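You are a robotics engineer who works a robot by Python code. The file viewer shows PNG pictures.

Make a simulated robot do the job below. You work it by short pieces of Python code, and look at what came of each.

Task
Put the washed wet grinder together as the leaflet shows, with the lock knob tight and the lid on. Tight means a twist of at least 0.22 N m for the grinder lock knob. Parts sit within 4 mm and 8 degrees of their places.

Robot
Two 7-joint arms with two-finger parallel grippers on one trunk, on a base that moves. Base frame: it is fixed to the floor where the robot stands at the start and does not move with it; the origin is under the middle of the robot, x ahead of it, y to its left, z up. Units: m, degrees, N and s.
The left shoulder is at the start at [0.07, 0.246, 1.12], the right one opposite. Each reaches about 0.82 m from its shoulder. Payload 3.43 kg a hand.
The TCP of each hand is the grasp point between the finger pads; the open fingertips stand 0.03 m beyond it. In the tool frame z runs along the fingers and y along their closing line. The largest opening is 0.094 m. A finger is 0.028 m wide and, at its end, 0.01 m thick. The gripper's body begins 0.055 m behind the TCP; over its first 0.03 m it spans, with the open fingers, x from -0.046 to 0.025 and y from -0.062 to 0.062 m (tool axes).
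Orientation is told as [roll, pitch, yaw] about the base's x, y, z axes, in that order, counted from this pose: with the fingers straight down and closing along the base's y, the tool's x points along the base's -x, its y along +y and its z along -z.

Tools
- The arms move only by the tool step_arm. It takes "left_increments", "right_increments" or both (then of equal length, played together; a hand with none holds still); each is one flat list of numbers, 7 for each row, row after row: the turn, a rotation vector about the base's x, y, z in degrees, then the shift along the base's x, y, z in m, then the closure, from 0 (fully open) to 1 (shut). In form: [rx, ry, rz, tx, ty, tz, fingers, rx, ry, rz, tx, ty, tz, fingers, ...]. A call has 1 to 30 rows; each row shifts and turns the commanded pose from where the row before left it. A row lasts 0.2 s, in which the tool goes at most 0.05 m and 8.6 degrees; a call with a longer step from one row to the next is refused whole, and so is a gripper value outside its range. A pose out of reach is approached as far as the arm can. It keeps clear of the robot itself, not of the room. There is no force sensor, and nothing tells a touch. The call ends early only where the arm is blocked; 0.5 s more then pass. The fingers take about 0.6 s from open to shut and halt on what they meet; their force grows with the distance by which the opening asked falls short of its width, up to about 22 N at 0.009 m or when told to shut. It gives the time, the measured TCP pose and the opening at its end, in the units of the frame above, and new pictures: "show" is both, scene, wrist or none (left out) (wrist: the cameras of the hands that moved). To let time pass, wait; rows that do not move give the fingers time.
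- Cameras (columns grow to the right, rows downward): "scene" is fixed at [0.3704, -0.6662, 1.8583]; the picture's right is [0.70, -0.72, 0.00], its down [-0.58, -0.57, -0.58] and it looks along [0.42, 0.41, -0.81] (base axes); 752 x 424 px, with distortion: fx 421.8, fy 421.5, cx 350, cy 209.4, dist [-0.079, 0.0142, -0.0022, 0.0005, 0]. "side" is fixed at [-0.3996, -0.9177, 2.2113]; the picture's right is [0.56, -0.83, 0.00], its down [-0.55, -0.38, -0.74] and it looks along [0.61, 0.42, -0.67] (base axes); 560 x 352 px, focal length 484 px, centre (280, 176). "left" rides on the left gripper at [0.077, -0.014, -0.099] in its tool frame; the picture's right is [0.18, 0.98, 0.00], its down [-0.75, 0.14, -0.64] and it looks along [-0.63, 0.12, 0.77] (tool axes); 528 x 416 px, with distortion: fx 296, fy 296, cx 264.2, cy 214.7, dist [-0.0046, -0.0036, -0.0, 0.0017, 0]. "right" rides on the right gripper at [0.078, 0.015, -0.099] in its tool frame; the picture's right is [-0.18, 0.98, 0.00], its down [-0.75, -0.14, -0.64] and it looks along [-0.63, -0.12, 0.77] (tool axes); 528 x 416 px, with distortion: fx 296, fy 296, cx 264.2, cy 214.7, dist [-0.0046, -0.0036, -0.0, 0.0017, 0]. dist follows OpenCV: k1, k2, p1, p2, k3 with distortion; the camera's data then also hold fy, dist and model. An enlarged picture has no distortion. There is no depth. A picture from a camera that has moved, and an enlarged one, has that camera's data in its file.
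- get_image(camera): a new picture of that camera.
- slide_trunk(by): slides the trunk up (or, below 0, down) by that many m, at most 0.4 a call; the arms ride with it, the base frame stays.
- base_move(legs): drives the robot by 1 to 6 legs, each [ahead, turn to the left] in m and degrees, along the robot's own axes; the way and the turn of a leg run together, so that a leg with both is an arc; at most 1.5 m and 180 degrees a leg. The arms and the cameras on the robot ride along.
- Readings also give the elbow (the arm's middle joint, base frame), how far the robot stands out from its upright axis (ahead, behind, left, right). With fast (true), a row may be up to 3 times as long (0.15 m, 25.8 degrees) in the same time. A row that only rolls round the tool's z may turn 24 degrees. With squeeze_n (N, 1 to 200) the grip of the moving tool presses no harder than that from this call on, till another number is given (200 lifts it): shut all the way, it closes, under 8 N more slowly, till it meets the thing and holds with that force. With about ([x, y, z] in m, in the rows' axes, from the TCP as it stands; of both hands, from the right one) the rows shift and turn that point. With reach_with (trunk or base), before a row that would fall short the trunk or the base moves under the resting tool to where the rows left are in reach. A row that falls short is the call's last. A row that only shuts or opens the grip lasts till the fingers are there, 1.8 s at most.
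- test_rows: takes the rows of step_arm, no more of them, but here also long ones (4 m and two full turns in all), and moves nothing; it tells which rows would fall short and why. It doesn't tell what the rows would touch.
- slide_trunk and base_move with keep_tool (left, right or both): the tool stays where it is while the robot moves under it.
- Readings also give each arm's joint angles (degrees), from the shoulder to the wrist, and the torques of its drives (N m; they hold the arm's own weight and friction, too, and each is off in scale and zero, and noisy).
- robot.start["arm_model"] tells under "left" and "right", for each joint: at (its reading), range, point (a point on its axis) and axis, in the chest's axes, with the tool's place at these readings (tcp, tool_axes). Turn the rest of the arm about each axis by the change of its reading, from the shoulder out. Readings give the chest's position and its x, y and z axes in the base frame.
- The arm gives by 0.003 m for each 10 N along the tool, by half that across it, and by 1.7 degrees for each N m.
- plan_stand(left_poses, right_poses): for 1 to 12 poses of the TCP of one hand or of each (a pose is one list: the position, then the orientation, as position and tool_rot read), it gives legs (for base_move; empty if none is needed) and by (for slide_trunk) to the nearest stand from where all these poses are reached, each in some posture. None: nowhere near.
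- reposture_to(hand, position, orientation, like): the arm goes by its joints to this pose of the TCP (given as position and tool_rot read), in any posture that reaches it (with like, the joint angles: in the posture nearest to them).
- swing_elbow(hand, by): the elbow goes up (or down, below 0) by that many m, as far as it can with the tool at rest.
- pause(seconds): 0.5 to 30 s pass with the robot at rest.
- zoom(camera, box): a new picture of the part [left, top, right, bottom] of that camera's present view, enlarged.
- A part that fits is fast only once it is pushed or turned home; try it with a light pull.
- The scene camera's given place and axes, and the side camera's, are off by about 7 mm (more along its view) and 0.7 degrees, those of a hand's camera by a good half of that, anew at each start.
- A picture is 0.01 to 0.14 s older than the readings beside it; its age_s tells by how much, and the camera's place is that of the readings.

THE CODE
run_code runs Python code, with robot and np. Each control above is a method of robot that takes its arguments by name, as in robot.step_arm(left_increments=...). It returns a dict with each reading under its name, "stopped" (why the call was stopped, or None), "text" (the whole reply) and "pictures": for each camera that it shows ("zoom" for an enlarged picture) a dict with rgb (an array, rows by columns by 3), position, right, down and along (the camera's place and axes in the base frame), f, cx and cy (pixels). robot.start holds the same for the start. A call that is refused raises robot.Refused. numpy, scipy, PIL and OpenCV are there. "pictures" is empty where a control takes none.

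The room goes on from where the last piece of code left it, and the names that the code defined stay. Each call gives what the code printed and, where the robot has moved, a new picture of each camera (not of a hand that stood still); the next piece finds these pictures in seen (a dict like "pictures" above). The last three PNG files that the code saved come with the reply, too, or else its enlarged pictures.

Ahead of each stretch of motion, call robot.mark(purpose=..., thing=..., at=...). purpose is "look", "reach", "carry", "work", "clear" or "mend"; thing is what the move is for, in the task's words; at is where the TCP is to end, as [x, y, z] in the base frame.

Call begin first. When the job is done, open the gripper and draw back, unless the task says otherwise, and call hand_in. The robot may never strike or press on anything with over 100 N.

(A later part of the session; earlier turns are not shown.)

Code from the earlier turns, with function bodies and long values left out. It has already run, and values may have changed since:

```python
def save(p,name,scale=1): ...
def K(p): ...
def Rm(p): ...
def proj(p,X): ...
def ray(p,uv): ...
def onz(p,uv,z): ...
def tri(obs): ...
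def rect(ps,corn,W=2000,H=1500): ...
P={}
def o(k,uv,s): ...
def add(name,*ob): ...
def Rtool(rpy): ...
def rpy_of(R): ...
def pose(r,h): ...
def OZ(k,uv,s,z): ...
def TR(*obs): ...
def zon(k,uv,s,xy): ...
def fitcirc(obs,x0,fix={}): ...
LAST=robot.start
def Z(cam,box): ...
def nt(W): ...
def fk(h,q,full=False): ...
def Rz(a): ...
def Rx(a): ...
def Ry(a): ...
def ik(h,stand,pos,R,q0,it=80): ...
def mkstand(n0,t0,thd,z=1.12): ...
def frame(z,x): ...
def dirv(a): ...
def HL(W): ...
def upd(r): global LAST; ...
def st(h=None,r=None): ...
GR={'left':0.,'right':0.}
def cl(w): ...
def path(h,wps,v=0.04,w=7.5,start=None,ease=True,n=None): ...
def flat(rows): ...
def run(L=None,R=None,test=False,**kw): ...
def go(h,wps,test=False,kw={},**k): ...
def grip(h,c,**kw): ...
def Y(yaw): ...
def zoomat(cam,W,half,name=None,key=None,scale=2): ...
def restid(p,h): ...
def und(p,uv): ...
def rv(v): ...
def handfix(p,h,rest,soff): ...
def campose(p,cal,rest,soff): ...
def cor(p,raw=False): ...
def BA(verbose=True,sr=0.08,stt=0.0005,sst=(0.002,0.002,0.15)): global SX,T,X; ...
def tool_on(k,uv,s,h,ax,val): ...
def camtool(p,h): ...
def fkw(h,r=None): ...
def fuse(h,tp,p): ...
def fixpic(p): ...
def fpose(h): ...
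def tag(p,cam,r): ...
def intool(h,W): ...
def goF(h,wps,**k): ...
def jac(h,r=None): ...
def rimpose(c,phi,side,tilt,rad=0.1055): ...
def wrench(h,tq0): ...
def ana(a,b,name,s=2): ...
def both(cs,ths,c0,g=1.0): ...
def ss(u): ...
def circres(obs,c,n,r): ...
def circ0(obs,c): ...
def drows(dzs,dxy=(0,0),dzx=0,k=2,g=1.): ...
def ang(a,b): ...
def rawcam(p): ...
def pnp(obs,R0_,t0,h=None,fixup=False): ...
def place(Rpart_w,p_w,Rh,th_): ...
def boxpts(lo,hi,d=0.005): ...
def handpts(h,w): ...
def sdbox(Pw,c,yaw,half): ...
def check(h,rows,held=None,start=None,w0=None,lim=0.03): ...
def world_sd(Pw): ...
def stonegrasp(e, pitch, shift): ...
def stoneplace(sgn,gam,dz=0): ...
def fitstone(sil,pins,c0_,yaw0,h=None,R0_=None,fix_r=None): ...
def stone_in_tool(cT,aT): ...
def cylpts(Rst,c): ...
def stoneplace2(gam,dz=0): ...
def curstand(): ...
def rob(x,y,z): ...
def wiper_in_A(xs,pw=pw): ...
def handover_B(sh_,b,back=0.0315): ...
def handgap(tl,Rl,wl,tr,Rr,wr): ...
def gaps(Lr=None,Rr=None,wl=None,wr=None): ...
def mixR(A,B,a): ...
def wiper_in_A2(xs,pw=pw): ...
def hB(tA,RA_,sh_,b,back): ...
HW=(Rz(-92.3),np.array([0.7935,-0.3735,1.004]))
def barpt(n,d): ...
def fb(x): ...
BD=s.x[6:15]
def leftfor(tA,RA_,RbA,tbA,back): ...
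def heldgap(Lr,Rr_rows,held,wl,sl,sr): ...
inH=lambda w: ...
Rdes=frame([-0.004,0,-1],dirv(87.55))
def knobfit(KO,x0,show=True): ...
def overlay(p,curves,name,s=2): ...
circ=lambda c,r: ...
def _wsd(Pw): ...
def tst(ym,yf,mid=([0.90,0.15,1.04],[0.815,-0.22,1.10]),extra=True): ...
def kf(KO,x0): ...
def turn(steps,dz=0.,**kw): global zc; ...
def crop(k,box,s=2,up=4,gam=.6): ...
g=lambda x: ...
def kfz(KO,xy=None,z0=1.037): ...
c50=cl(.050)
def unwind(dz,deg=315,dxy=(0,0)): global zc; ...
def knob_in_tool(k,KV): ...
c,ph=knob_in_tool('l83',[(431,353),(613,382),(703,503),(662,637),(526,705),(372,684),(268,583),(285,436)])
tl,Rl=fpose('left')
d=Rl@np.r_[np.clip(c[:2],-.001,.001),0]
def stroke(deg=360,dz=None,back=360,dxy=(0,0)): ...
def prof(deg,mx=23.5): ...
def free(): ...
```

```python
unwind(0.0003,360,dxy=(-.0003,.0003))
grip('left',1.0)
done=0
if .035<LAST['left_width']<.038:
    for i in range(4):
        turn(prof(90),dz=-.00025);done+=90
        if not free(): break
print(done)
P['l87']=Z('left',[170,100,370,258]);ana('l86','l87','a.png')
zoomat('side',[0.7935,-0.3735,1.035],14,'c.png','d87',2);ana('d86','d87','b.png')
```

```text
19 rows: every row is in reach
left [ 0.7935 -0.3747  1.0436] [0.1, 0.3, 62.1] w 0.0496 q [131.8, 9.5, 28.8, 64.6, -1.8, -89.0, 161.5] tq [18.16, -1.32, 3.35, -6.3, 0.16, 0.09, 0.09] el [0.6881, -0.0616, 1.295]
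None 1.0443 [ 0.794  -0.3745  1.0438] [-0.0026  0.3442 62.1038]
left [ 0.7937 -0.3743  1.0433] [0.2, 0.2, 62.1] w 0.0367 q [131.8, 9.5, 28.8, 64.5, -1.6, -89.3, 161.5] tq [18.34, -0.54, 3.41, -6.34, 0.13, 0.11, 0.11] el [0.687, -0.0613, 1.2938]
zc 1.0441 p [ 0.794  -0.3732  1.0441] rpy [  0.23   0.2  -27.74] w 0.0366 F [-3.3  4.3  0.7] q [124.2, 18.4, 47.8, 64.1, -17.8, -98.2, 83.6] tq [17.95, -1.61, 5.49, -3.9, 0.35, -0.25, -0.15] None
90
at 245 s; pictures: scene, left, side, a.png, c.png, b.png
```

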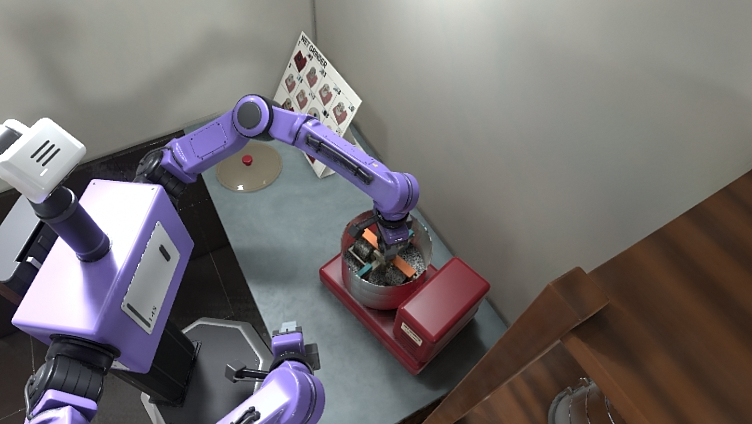

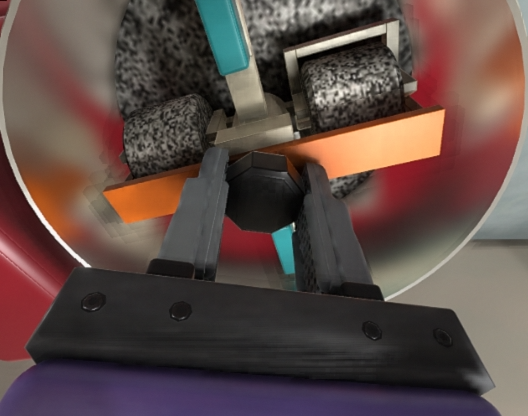

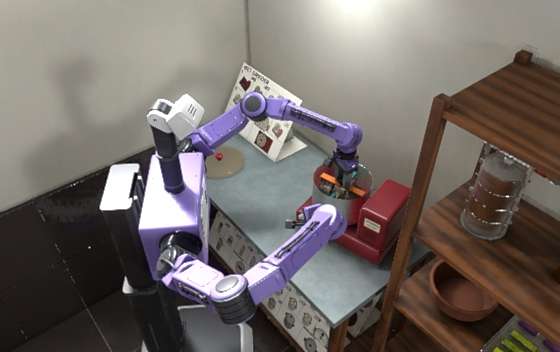

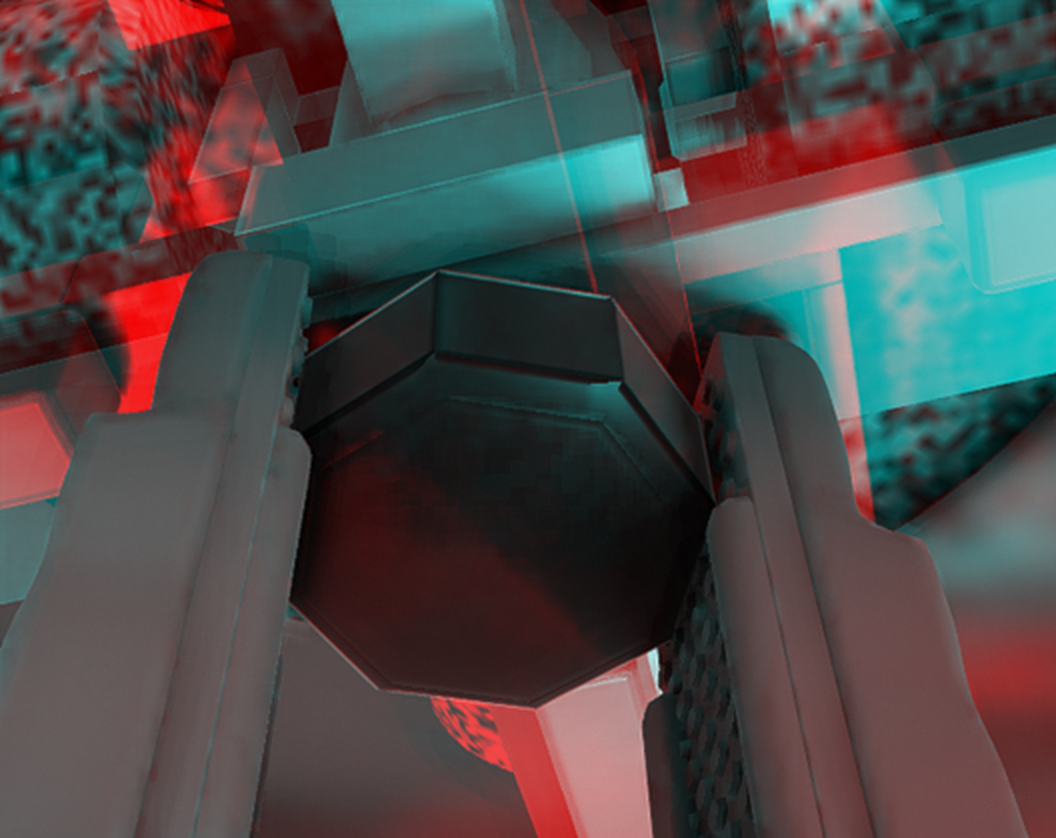

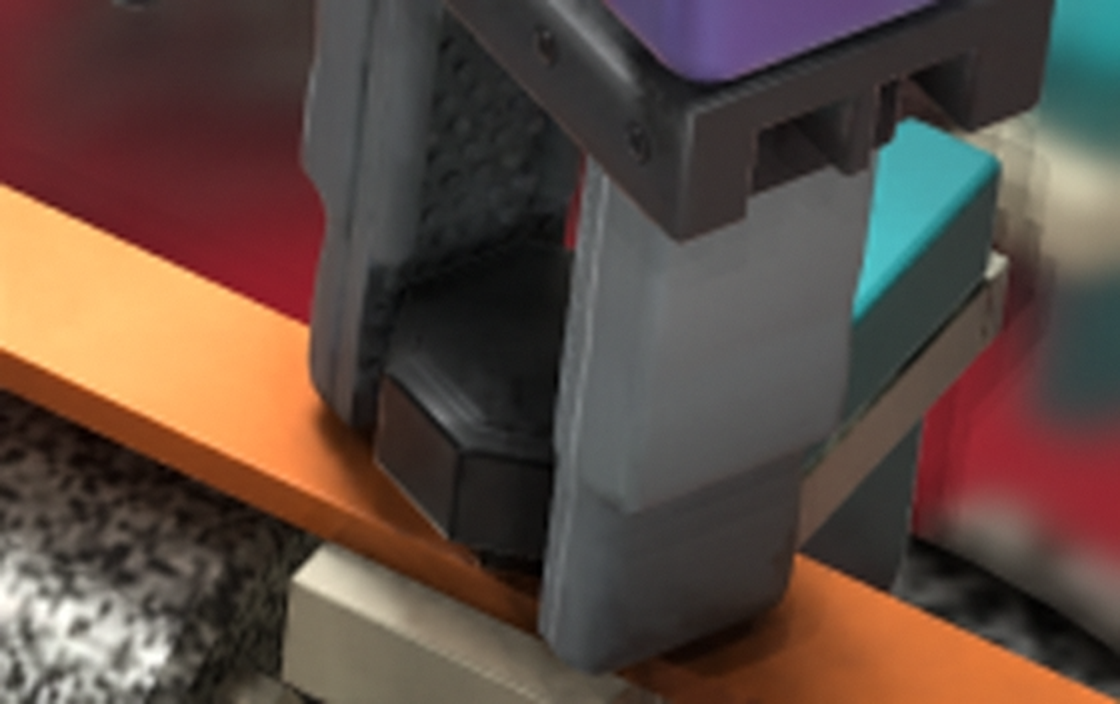

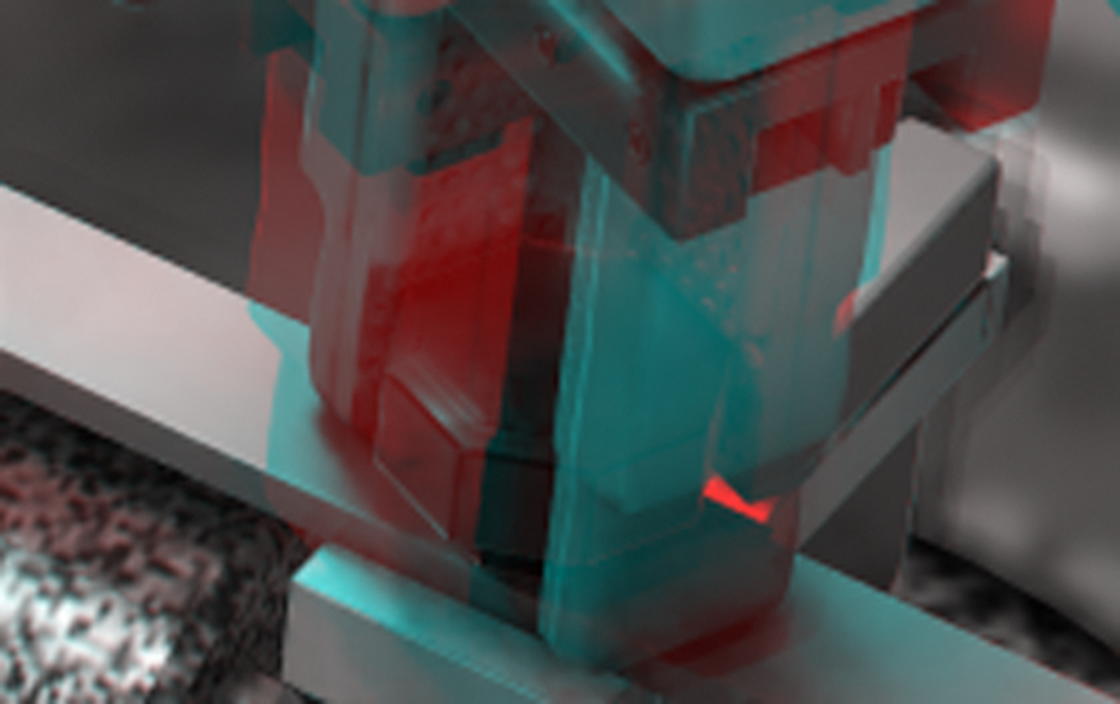

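```python
grip('left',1.0,squeeze_n=200)
tot=0
for i in range(8):
    turn([2.5,2.5]);tot+=5
    if LAST['left_joint torques'][6]<-0.31 or LAST['left_width']>.0374: break
print(tot)
P['l88']=Z('left',[170,100,370,258]);ana('l87','l88','a.png')
zoomat('side',[0.7935,-0.3735,1.035],14,'c.png','d88',2);ana('d87','d88','b.png')
```

```text
left [ 0.7944 -0.3732  1.044 ] [0.2, 0.2, -27.8] w 0.0366 q [124.2, 18.5, 47.8, 64.1, -17.8, -98.1, 83.5] tq [17.8, -1.97, 5.3, -4.0, 0.42, -0.2, 0.08] el [0.7194, -0.0473, 1.2631]
zc 1.0441 p [ 0.794  -0.373   1.0435] rpy [  0.2    0.23 -32.63] w 0.0366 F [-1.1  0.4 -0.1] q [123.7, 18.7, 48.6, 63.9, -18.4, -98.6, 79.1] tq [17.49, -1.35, 6.02, -4.86, 0.18, -0.06, -0.14] None
zc 1.0441 p [ 0.7941 -0.3733  1.0435] rpy [  0.15   0.2  -37.44] w 0.0366 F [-0.9  0.5  0.2] q [123.3, 19.0, 49.4, 63.9, -19.0, -99.0, 74.7] tq [17.62, -1.15, 6.15, -5.02, 0.08, -0.15, -0.12] None
zc 1.0441 p [ 0.7943 -0.3733  1.0439] rpy [  0.19   0.21 -42.45] w 0.0366 F [-1.2  0.7  0.6] q [123.0, 19.3, 50.3, 64.0, -19.6, -99.4, 70.2] tq [17.83, -1.26, 6.19, -4.96, 0.14, -0.09, -0.15] None
zc 1.0441 p [ 0.7942 -0.3733  1.0438] rpy [  0.17   0.14 -47.38] w 0.0366 F [-2.1  5.2  0.4] q [122.7, 19.8, 51.0, 64.3, -20.3, -99.7, 65.8] tq [17.42, -0.62, 5.52, -4.18, 0.05, -0.64, -0.12] None
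zc 1.0441 p [ 0.7941 -0.3731  1.0446] rpy [  0.22   0.15 -52.59] w 0.0366 F [-3.7  6.2  0.4] q [121.6, 20.6, 53.6, 64.2, -21.9, -101.2, 62.0] tq [17.31, -0.97, 5.78, -3.52, 0.12, -0.54, -0.17] None
zc 1.0441 p [ 0.7944 -0.3735  1.0434] rpy [  0.17   0.18 -57.24] w 0.0366 F [-4.5  4.1  0.1] q [121.2, 20.8, 54.4, 64.1, -22.4, -101.6, 57.7] tq [17.19, -1.74, 6.39, -3.48, 0.38, -0.32, -0.15] None
zc 1.0441 p [ 0.7938 -0.3733  1.0441] rpy [  0.14   0.12 -62.44] w 0.0366 F [-3.5  1.4  0.5] q [120.7, 21.0, 55.3, 63.9, -22.9, -102.1, 53.0] tq [17.76, -2.42, 6.45, -4.09, 0.06, -0.26, -0.15] None
zc 1.0441 p [ 0.7941 -0.3734  1.0438] rpy [  0.16   0.15 -67.44] w 0.0366 F [-3.7  3.4  1.1] q [120.3, 21.3, 56.1, 64.0, -23.5, -102.6, 48.5] tq [17.84, -1.58, 6.58, -3.82, 0.02, -0.19, -0.22] None
40
at 253 s; pictures: scene, left, side, a.png, c.png, b.png
```

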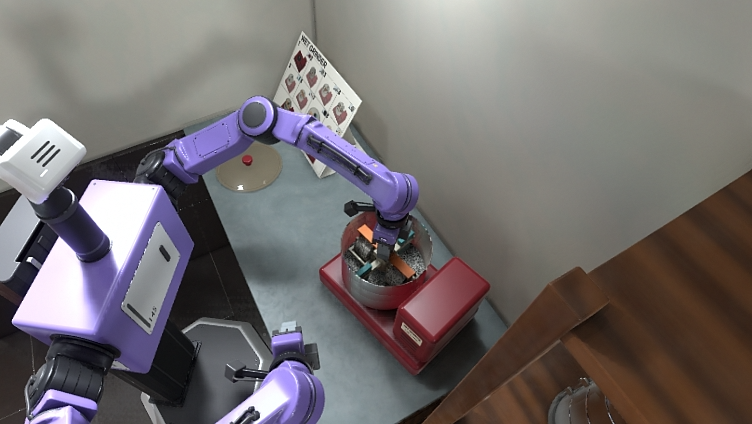

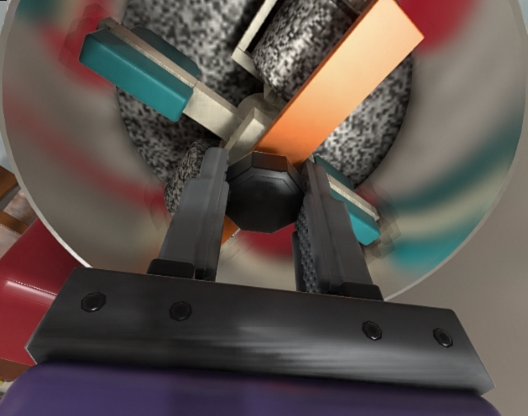

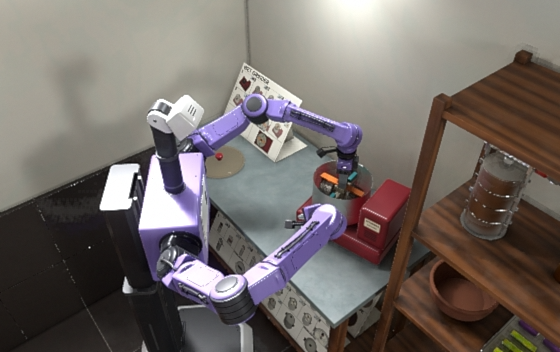

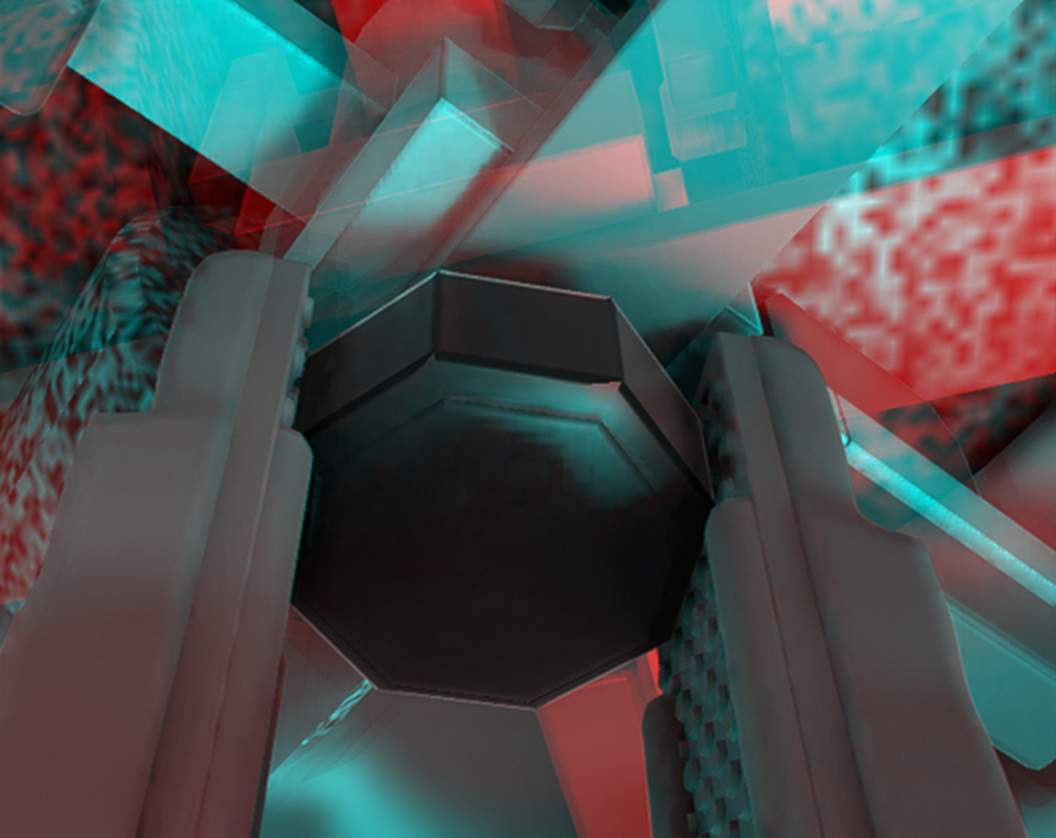

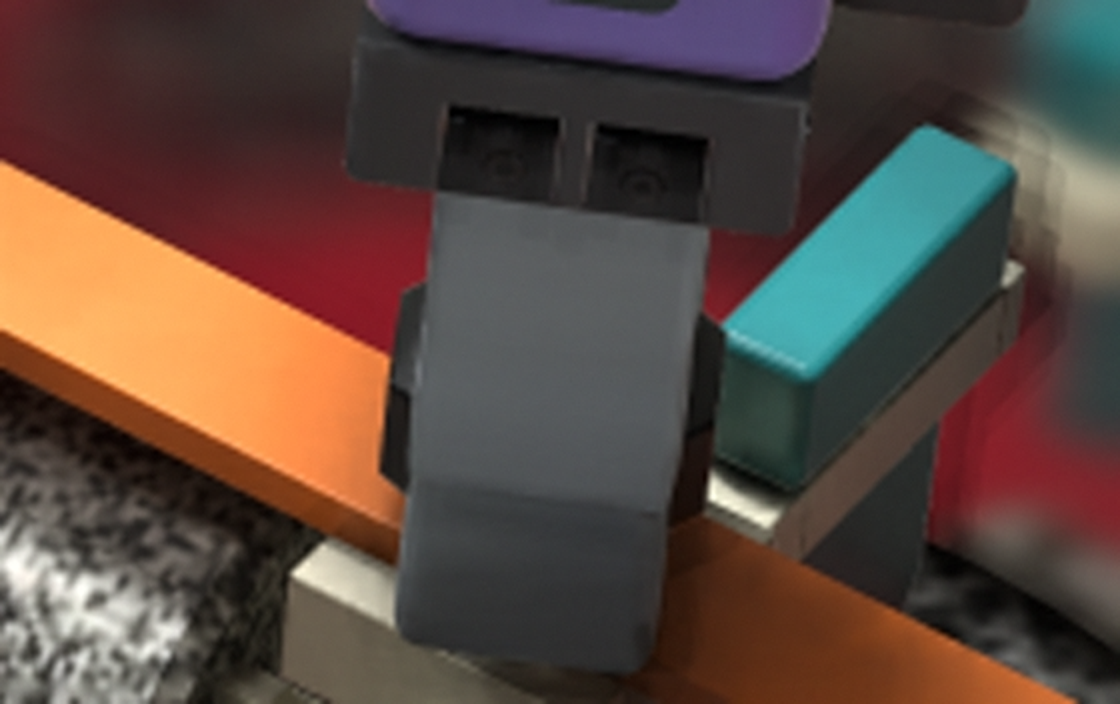

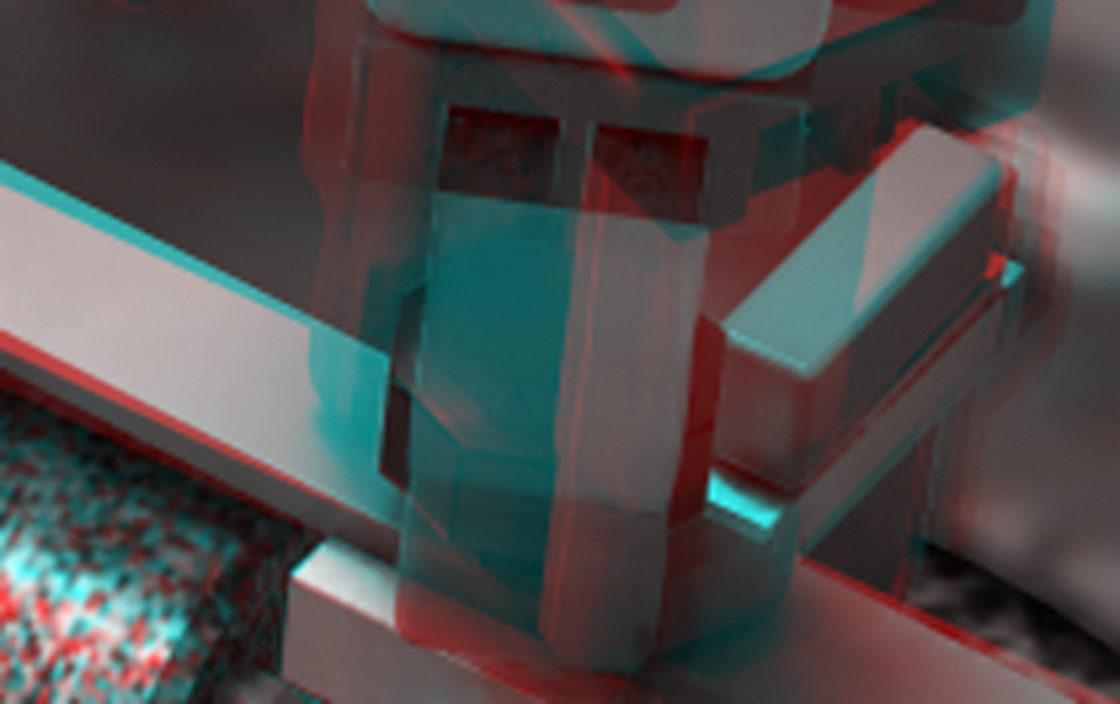

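```python
for i in range(6):
    turn([5,5]);tot+=10
    if LAST['left_joint torques'][6]<-0.31 or LAST['left_width']>.0374: break
print(tot)
P['l89']=Z('left',[170,100,370,258]);ana('l88','l89','a.png')
zoomat('side',[0.7935,-0.3735,1.035],14,'c.png','d89',2);ana('d88','d89','b.png')
```

```text
zc 1.0441 p [ 0.7941 -0.3735  1.0437] rpy [  0.2    0.15 -77.55] w 0.0366 F [-5.8  6.7  1.3] q [119.6, 21.9, 57.7, 64.3, -24.7, -103.3, 39.3] tq [17.5, -1.41, 6.74, -2.95, 0.4, -0.37, -0.22] None
zc 1.0441 p [ 0.7939 -0.3734  1.0438] rpy [  0.21   0.12 -87.41] w 0.0366 F [-6.6  6.8  1.1] q [117.8, 22.9, 61.2, 64.4, -26.8, -105.1, 31.2] tq [17.37, -1.78, 6.89, -2.58, 0.35, -0.28, -0.24] None
zc 1.0441 p [ 0.794 -0.373  1.043] rpy [  0.17   0.11 -97.52] w 0.0366 F [-6.9  7.7  0.9] q [117.0, 23.4, 62.8, 64.5, -27.8, -106.0, 22.0] tq [17.11, -1.65, 6.86, -2.39, 0.41, -0.33, -0.28] None
zc 1.0441 p [ 0.7939 -0.3727  1.0434] rpy [   0.13    0.07 -107.46] w 0.0366 F [-5.3  7.7  0.7] q [116.1, 23.9, 64.4, 64.6, -28.7, -106.8, 12.8] tq [17.0, -1.11, 6.52, -3.03, 0.21, -0.7, -0.28] None
zc 1.0441 p [ 0.7941 -0.3727  1.0431] rpy [   0.05    0.12 -117.35] w 0.0366 F [-7.4 10.   0.8] q [114.6, 24.5, 67.4, 64.4, -30.1, -108.8, 4.4] tq [16.8, -1.31, 6.65, -2.1, 0.23, -0.65, -0.33] None
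90
at 257 s; pictures: scene, left, side, a.png, c.png, b.png
```

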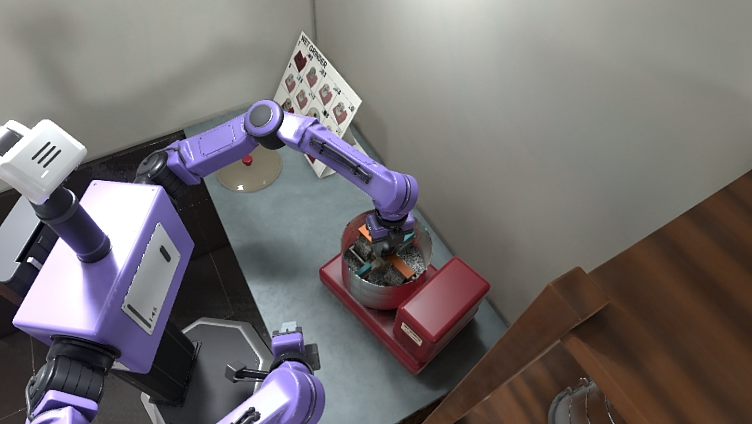

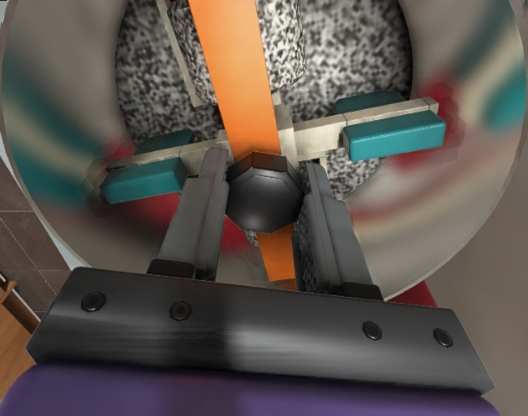

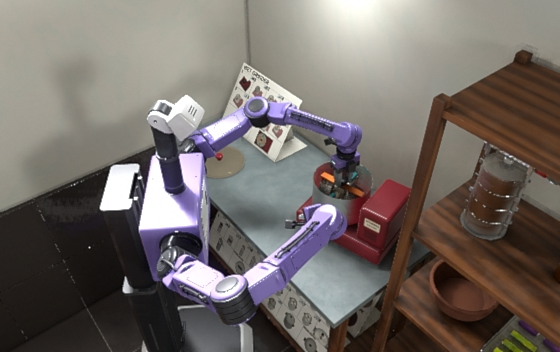

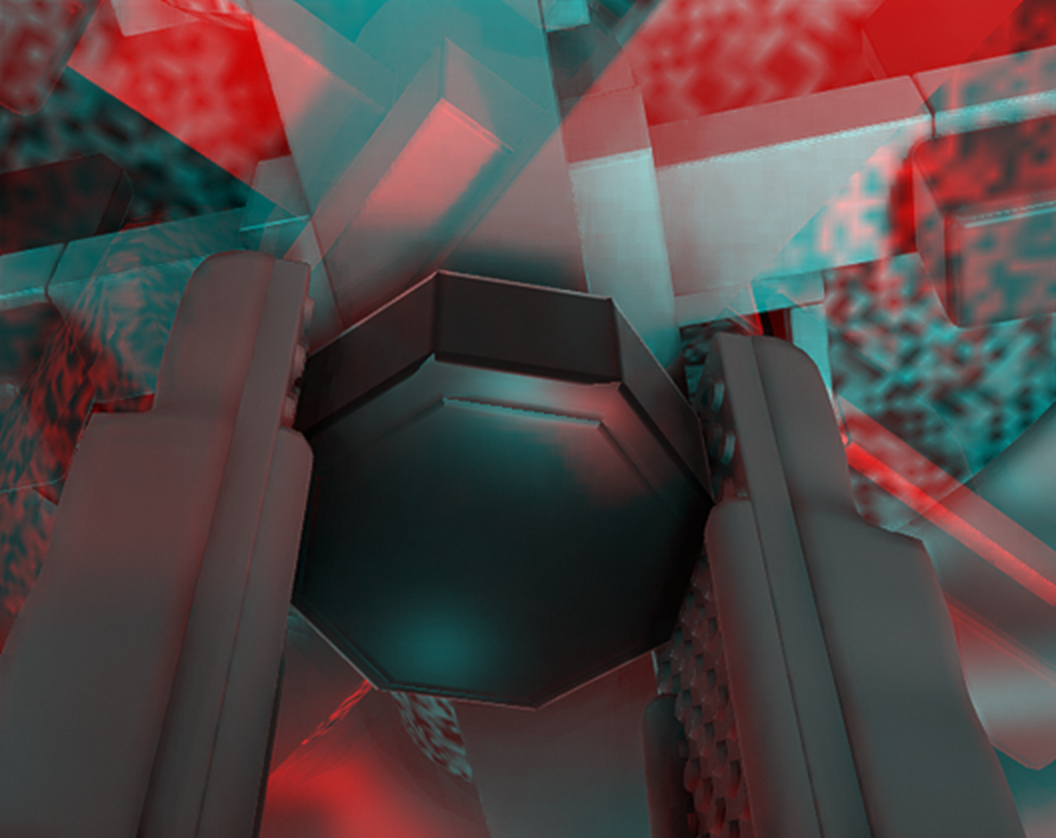

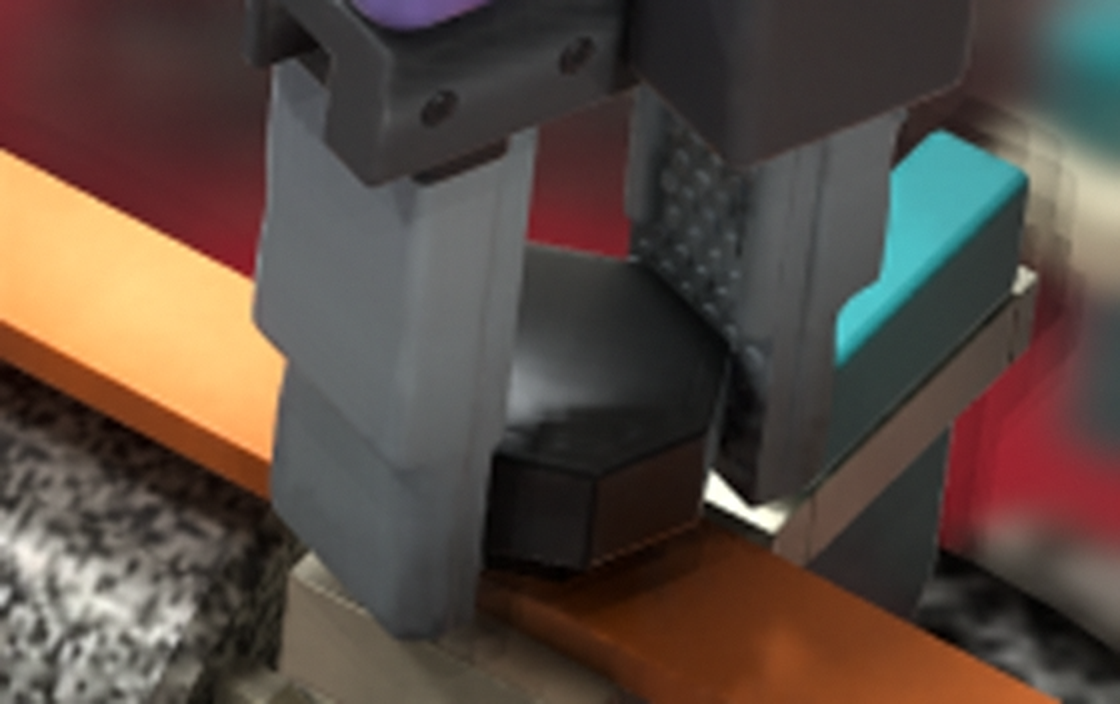

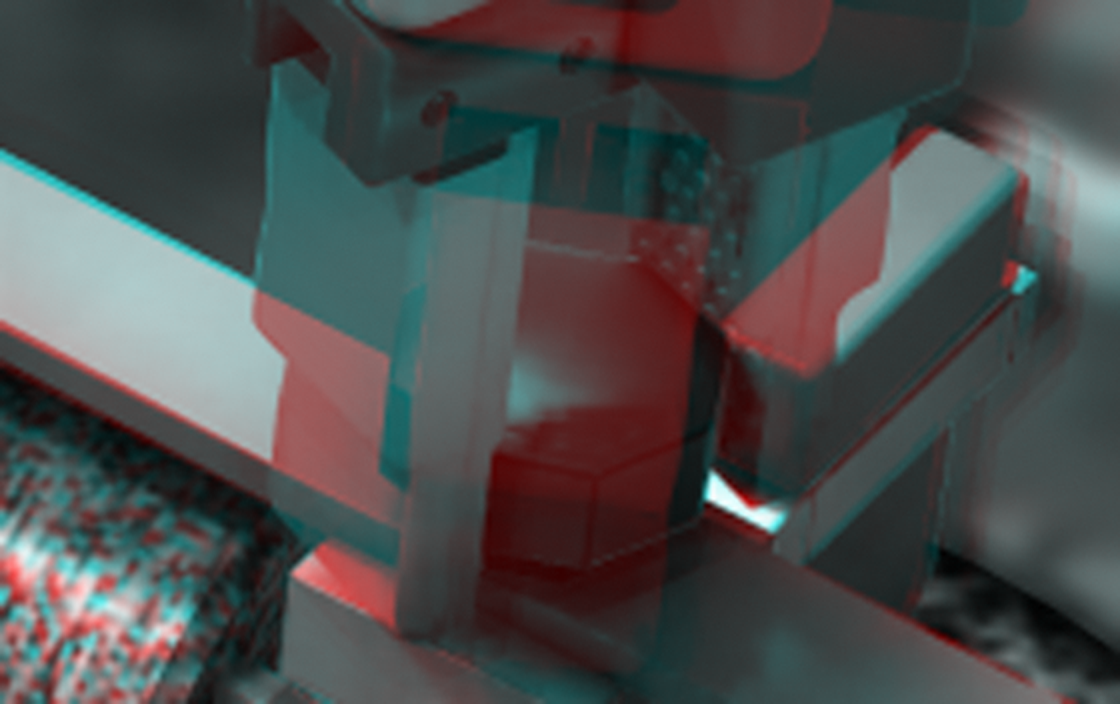

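```python
zoomat('scene',[0.7935,-0.3735,1.0],55,'b.png','s89',2)
P['l89w']=Z('left',[60,0,480,331]);save(P['l89w'],'a.png',2)
zoomat('side',[0.7935,-0.3735,1.0],36,'c.png','d89w',2)
```

```text
at 257 s; pictures: b.png, a.png, c.png
```

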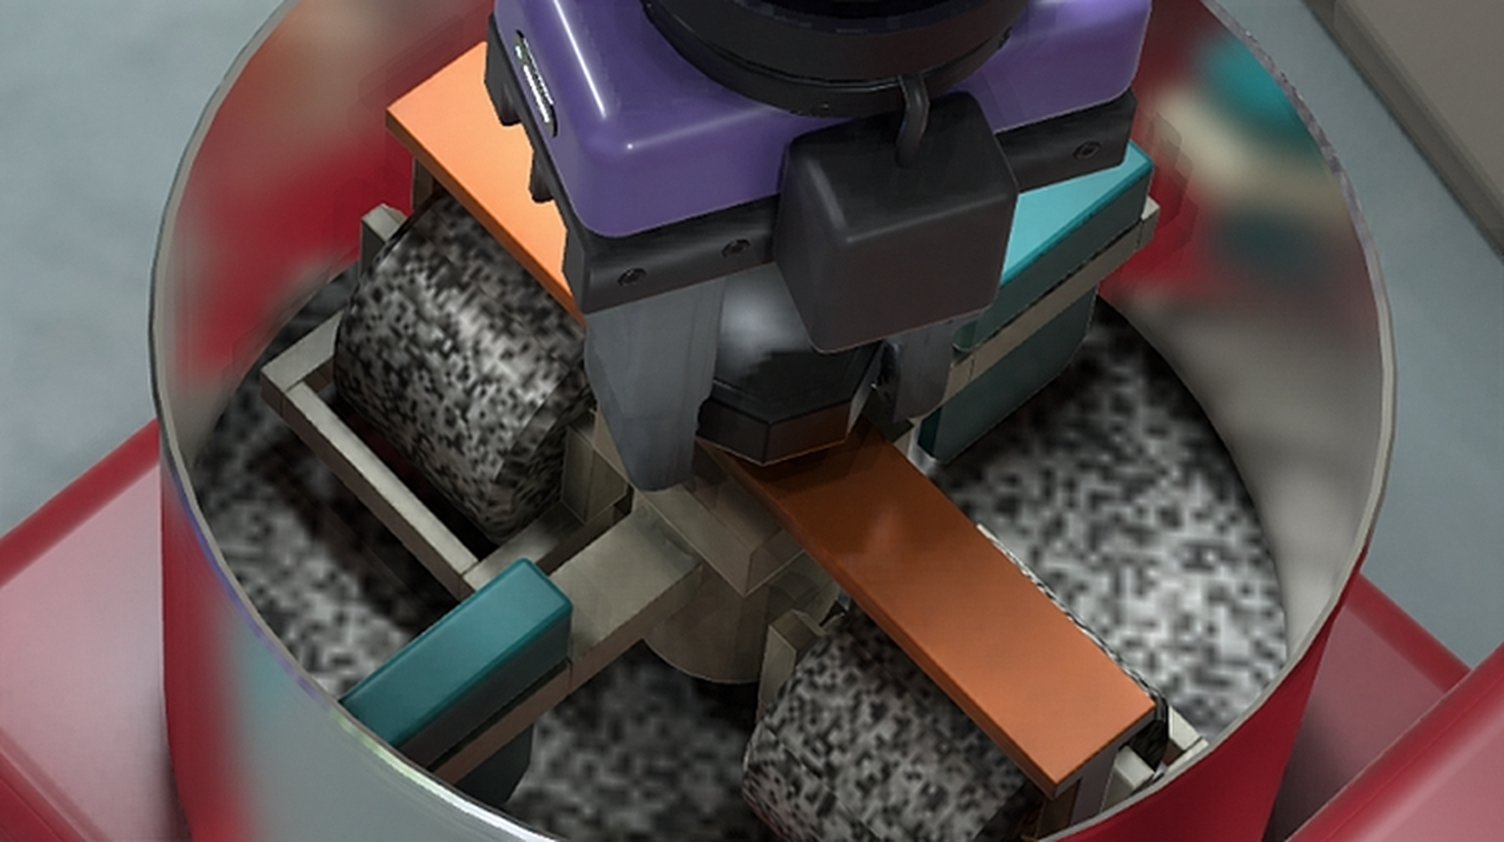

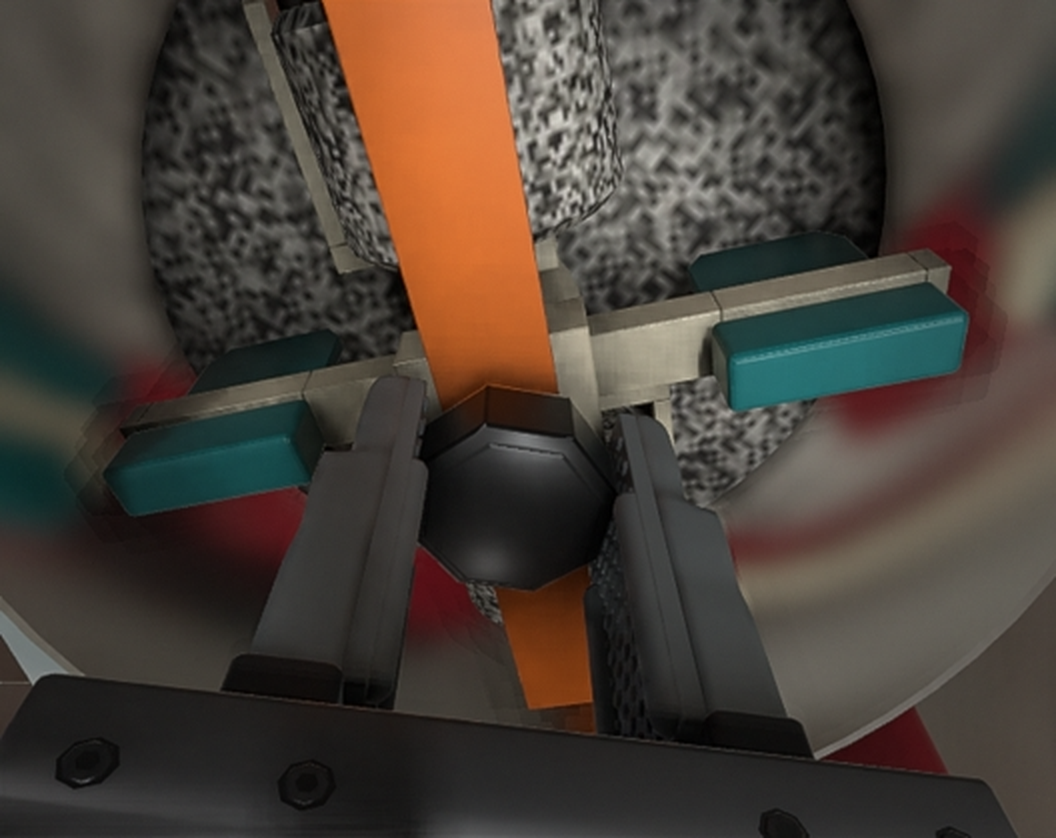

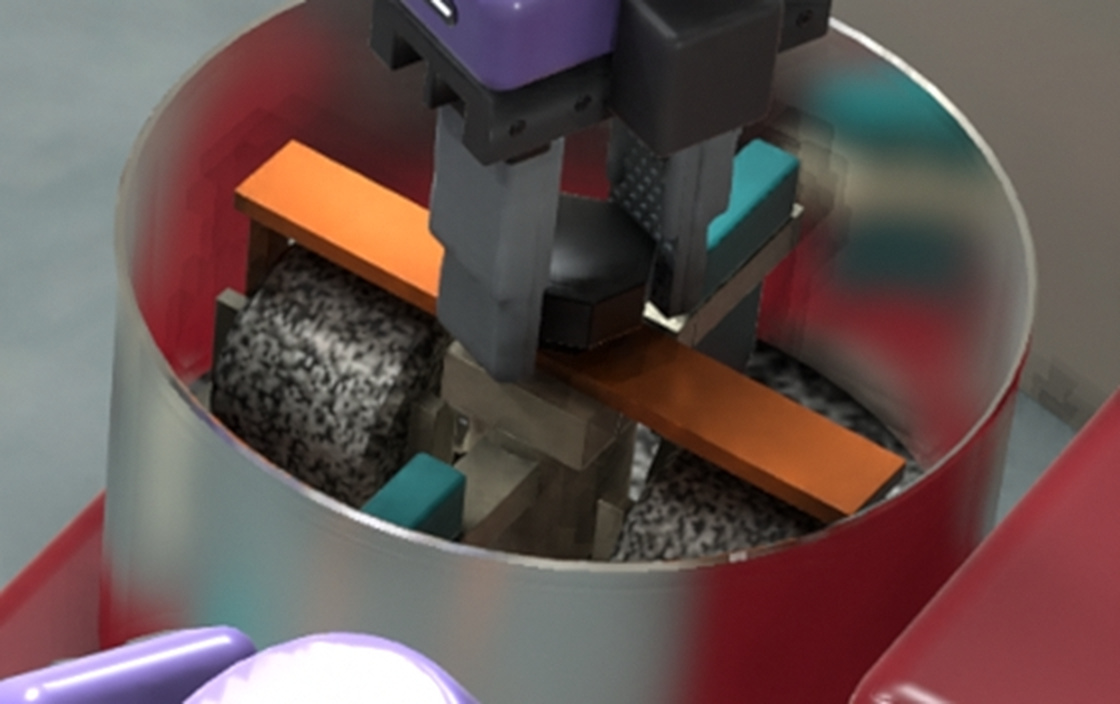

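```python
obh=[('s89',(261,370),2,(-88.7,-38.9,-56.9)),('s89',(1160,207),2,(7.85,98.9,-22.3)),('s89',(569,665),2,(7.85,-50,-22.3)),('s89',(363,221),2,(-88.4,-15.7,-26.3)),('s89',(915,425),2,(20,20,0)),
('d89w',(804,209),2,(7.85,98.9,-22.3)),('d89w',(216,296),2,(-88.4,-15.7,-26.3)),('d89w',(444,349),2,(-20,-20,0)),
('l89w',(719,311),2,(-7.85,50,-22.3)),('l89w',(301,390),2,(-7.85,-50,-22.3)),('l89w',(952,268),2,(-7.85,98.9,-22.3)),('l89w',(122,430),2,(-7.85,-98.9,-22.3))]
Rh,thh=pnp(obh,Rz(-92.3),HW[1]);print('holder yaw',np.degrees(np.arctan2(Rh[1,0],Rh[0,0])),Rh[:,2])
obs=[(k,uv,2,barpt(n,BD)) for k,n,uv in [('s89','SO',(387,109)),('s89','NO',(1056,786)),('s89','NOb',(1156,706)),('d89w','SO',(235,192)),('d89w','SOb',(292,140)),('d89w','NO',(850,515)),('d89w','NOb',(905,461))]]
Rw,tw=pnp(obs,Rdes,np.array([.7935,-.3735,1.01]));print('bar yaw',np.degrees(np.arctan2(-Rw[1,0],-Rw[0,0])),Rw[:,2])
kfz({'s89':{'u':[(769,425),(851,402)],'l':[(764,464),(845,441)]},'d89':{'u':[(594,478),(708,431),(632,261)],'l':[(587,569),(703,521),(484,556)]}},z0=1.034)
save(P['l45c'],'a.png',2)
```

```text
pnp res mm 0.9 rot [ 0.23 -0.06 -2.8 ] t [ 793.3 -373.1 1003.4]
holder yaw -95.10039921492586 [-0.0011 -0.0039  1.    ]
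pnp res mm 0.34 rot [ 0.02 -0.35 -3.55] t [ 792.7 -373.4 1010.2]
bar yaw -96.00038559272582 [ 0.0021  0.0004 -1.    ]
knob [ 0.7931 -0.3739 41.2966  1.0341  0.0235  0.0125] 3.49
at 257 s; pictures: a.png
```

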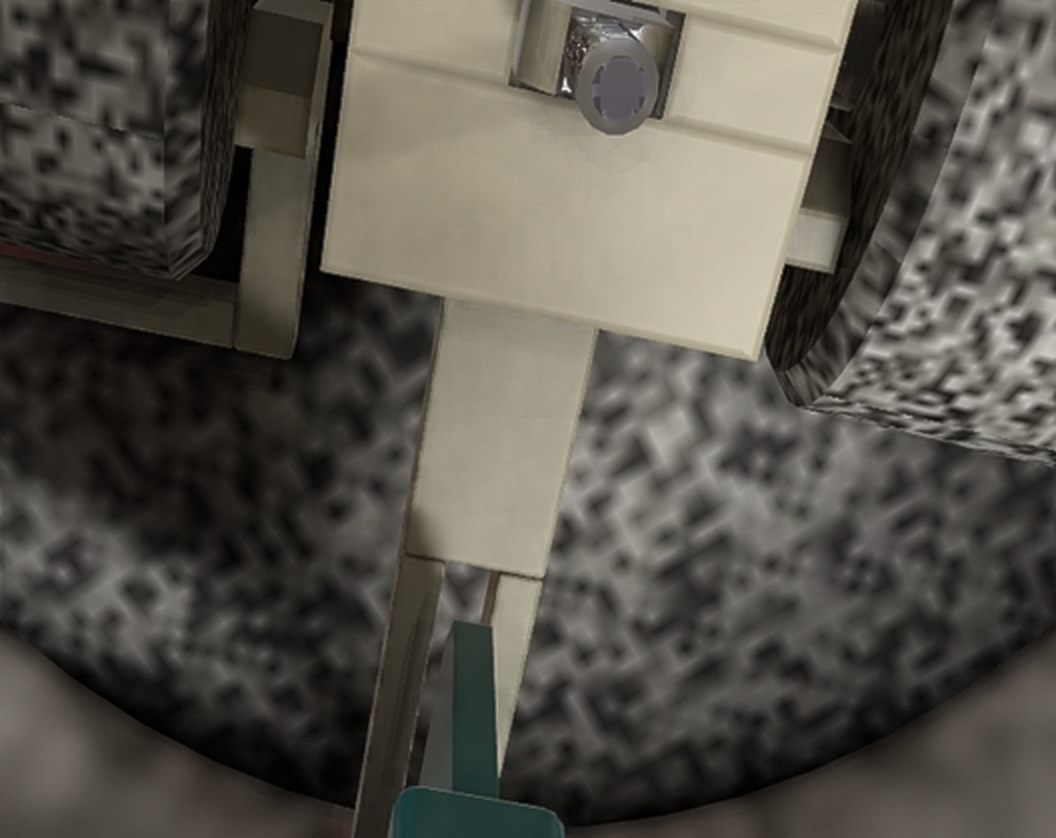

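```python
for i in range(5):
    turn([7.5,7.5],dz=-.00005);tot+=15
    if LAST['left_joint torques'][6]<-0.44 or LAST['left_width']>.0371: break
print(tot,'lag',rpy_of(fpose('left')[1])[2]+27.9+tot)
P['l90']=Z('left',[170,100,370,258]);ana('l89','l90','a.png')
zoomat('side',[0.7935,-0.3735,1.035],14,'c.png','d90',2);ana('d89','d90','b.png')
```

```text
zc 1.044 p [ 0.7943 -0.3726  1.0438] rpy [  -0.      0.09 -131.92] w 0.0366 F [-7.3  9.2  1.5] q [113.3, 25.0, 69.7, 64.5, -31.2, -110.2, -9.1] tq [17.15, -1.56, 7.04, -2.37, 0.28, -0.73, -0.36] None
zc 1.044 p [ 0.7936 -0.3725  1.0435] rpy [   0.01    0.14 -147.17] w 0.0366 F [-6.   8.7  2.9] q [110.2, 25.8, 74.6, 64.5, -34.1, -112.7, -22.2] tq [18.2, -1.36, 6.95, -2.72, -0.32, -0.7, -0.41] None
zc 1.0439 p [ 0.7941 -0.3731  1.0436] rpy [  -0.05    0.15 -161.97] w 0.0366 F [-8.1  9.5  3.9] q [108.0, 26.2, 78.6, 64.5, -35.9, -115.3, -35.1] tq [18.39, -1.85, 7.79, -2.08, 0.04, -0.46, -0.47] None
135 lag 0.9334143765760246
at 260 s; pictures: scene, left, side, a.png, c.png, b.png
```

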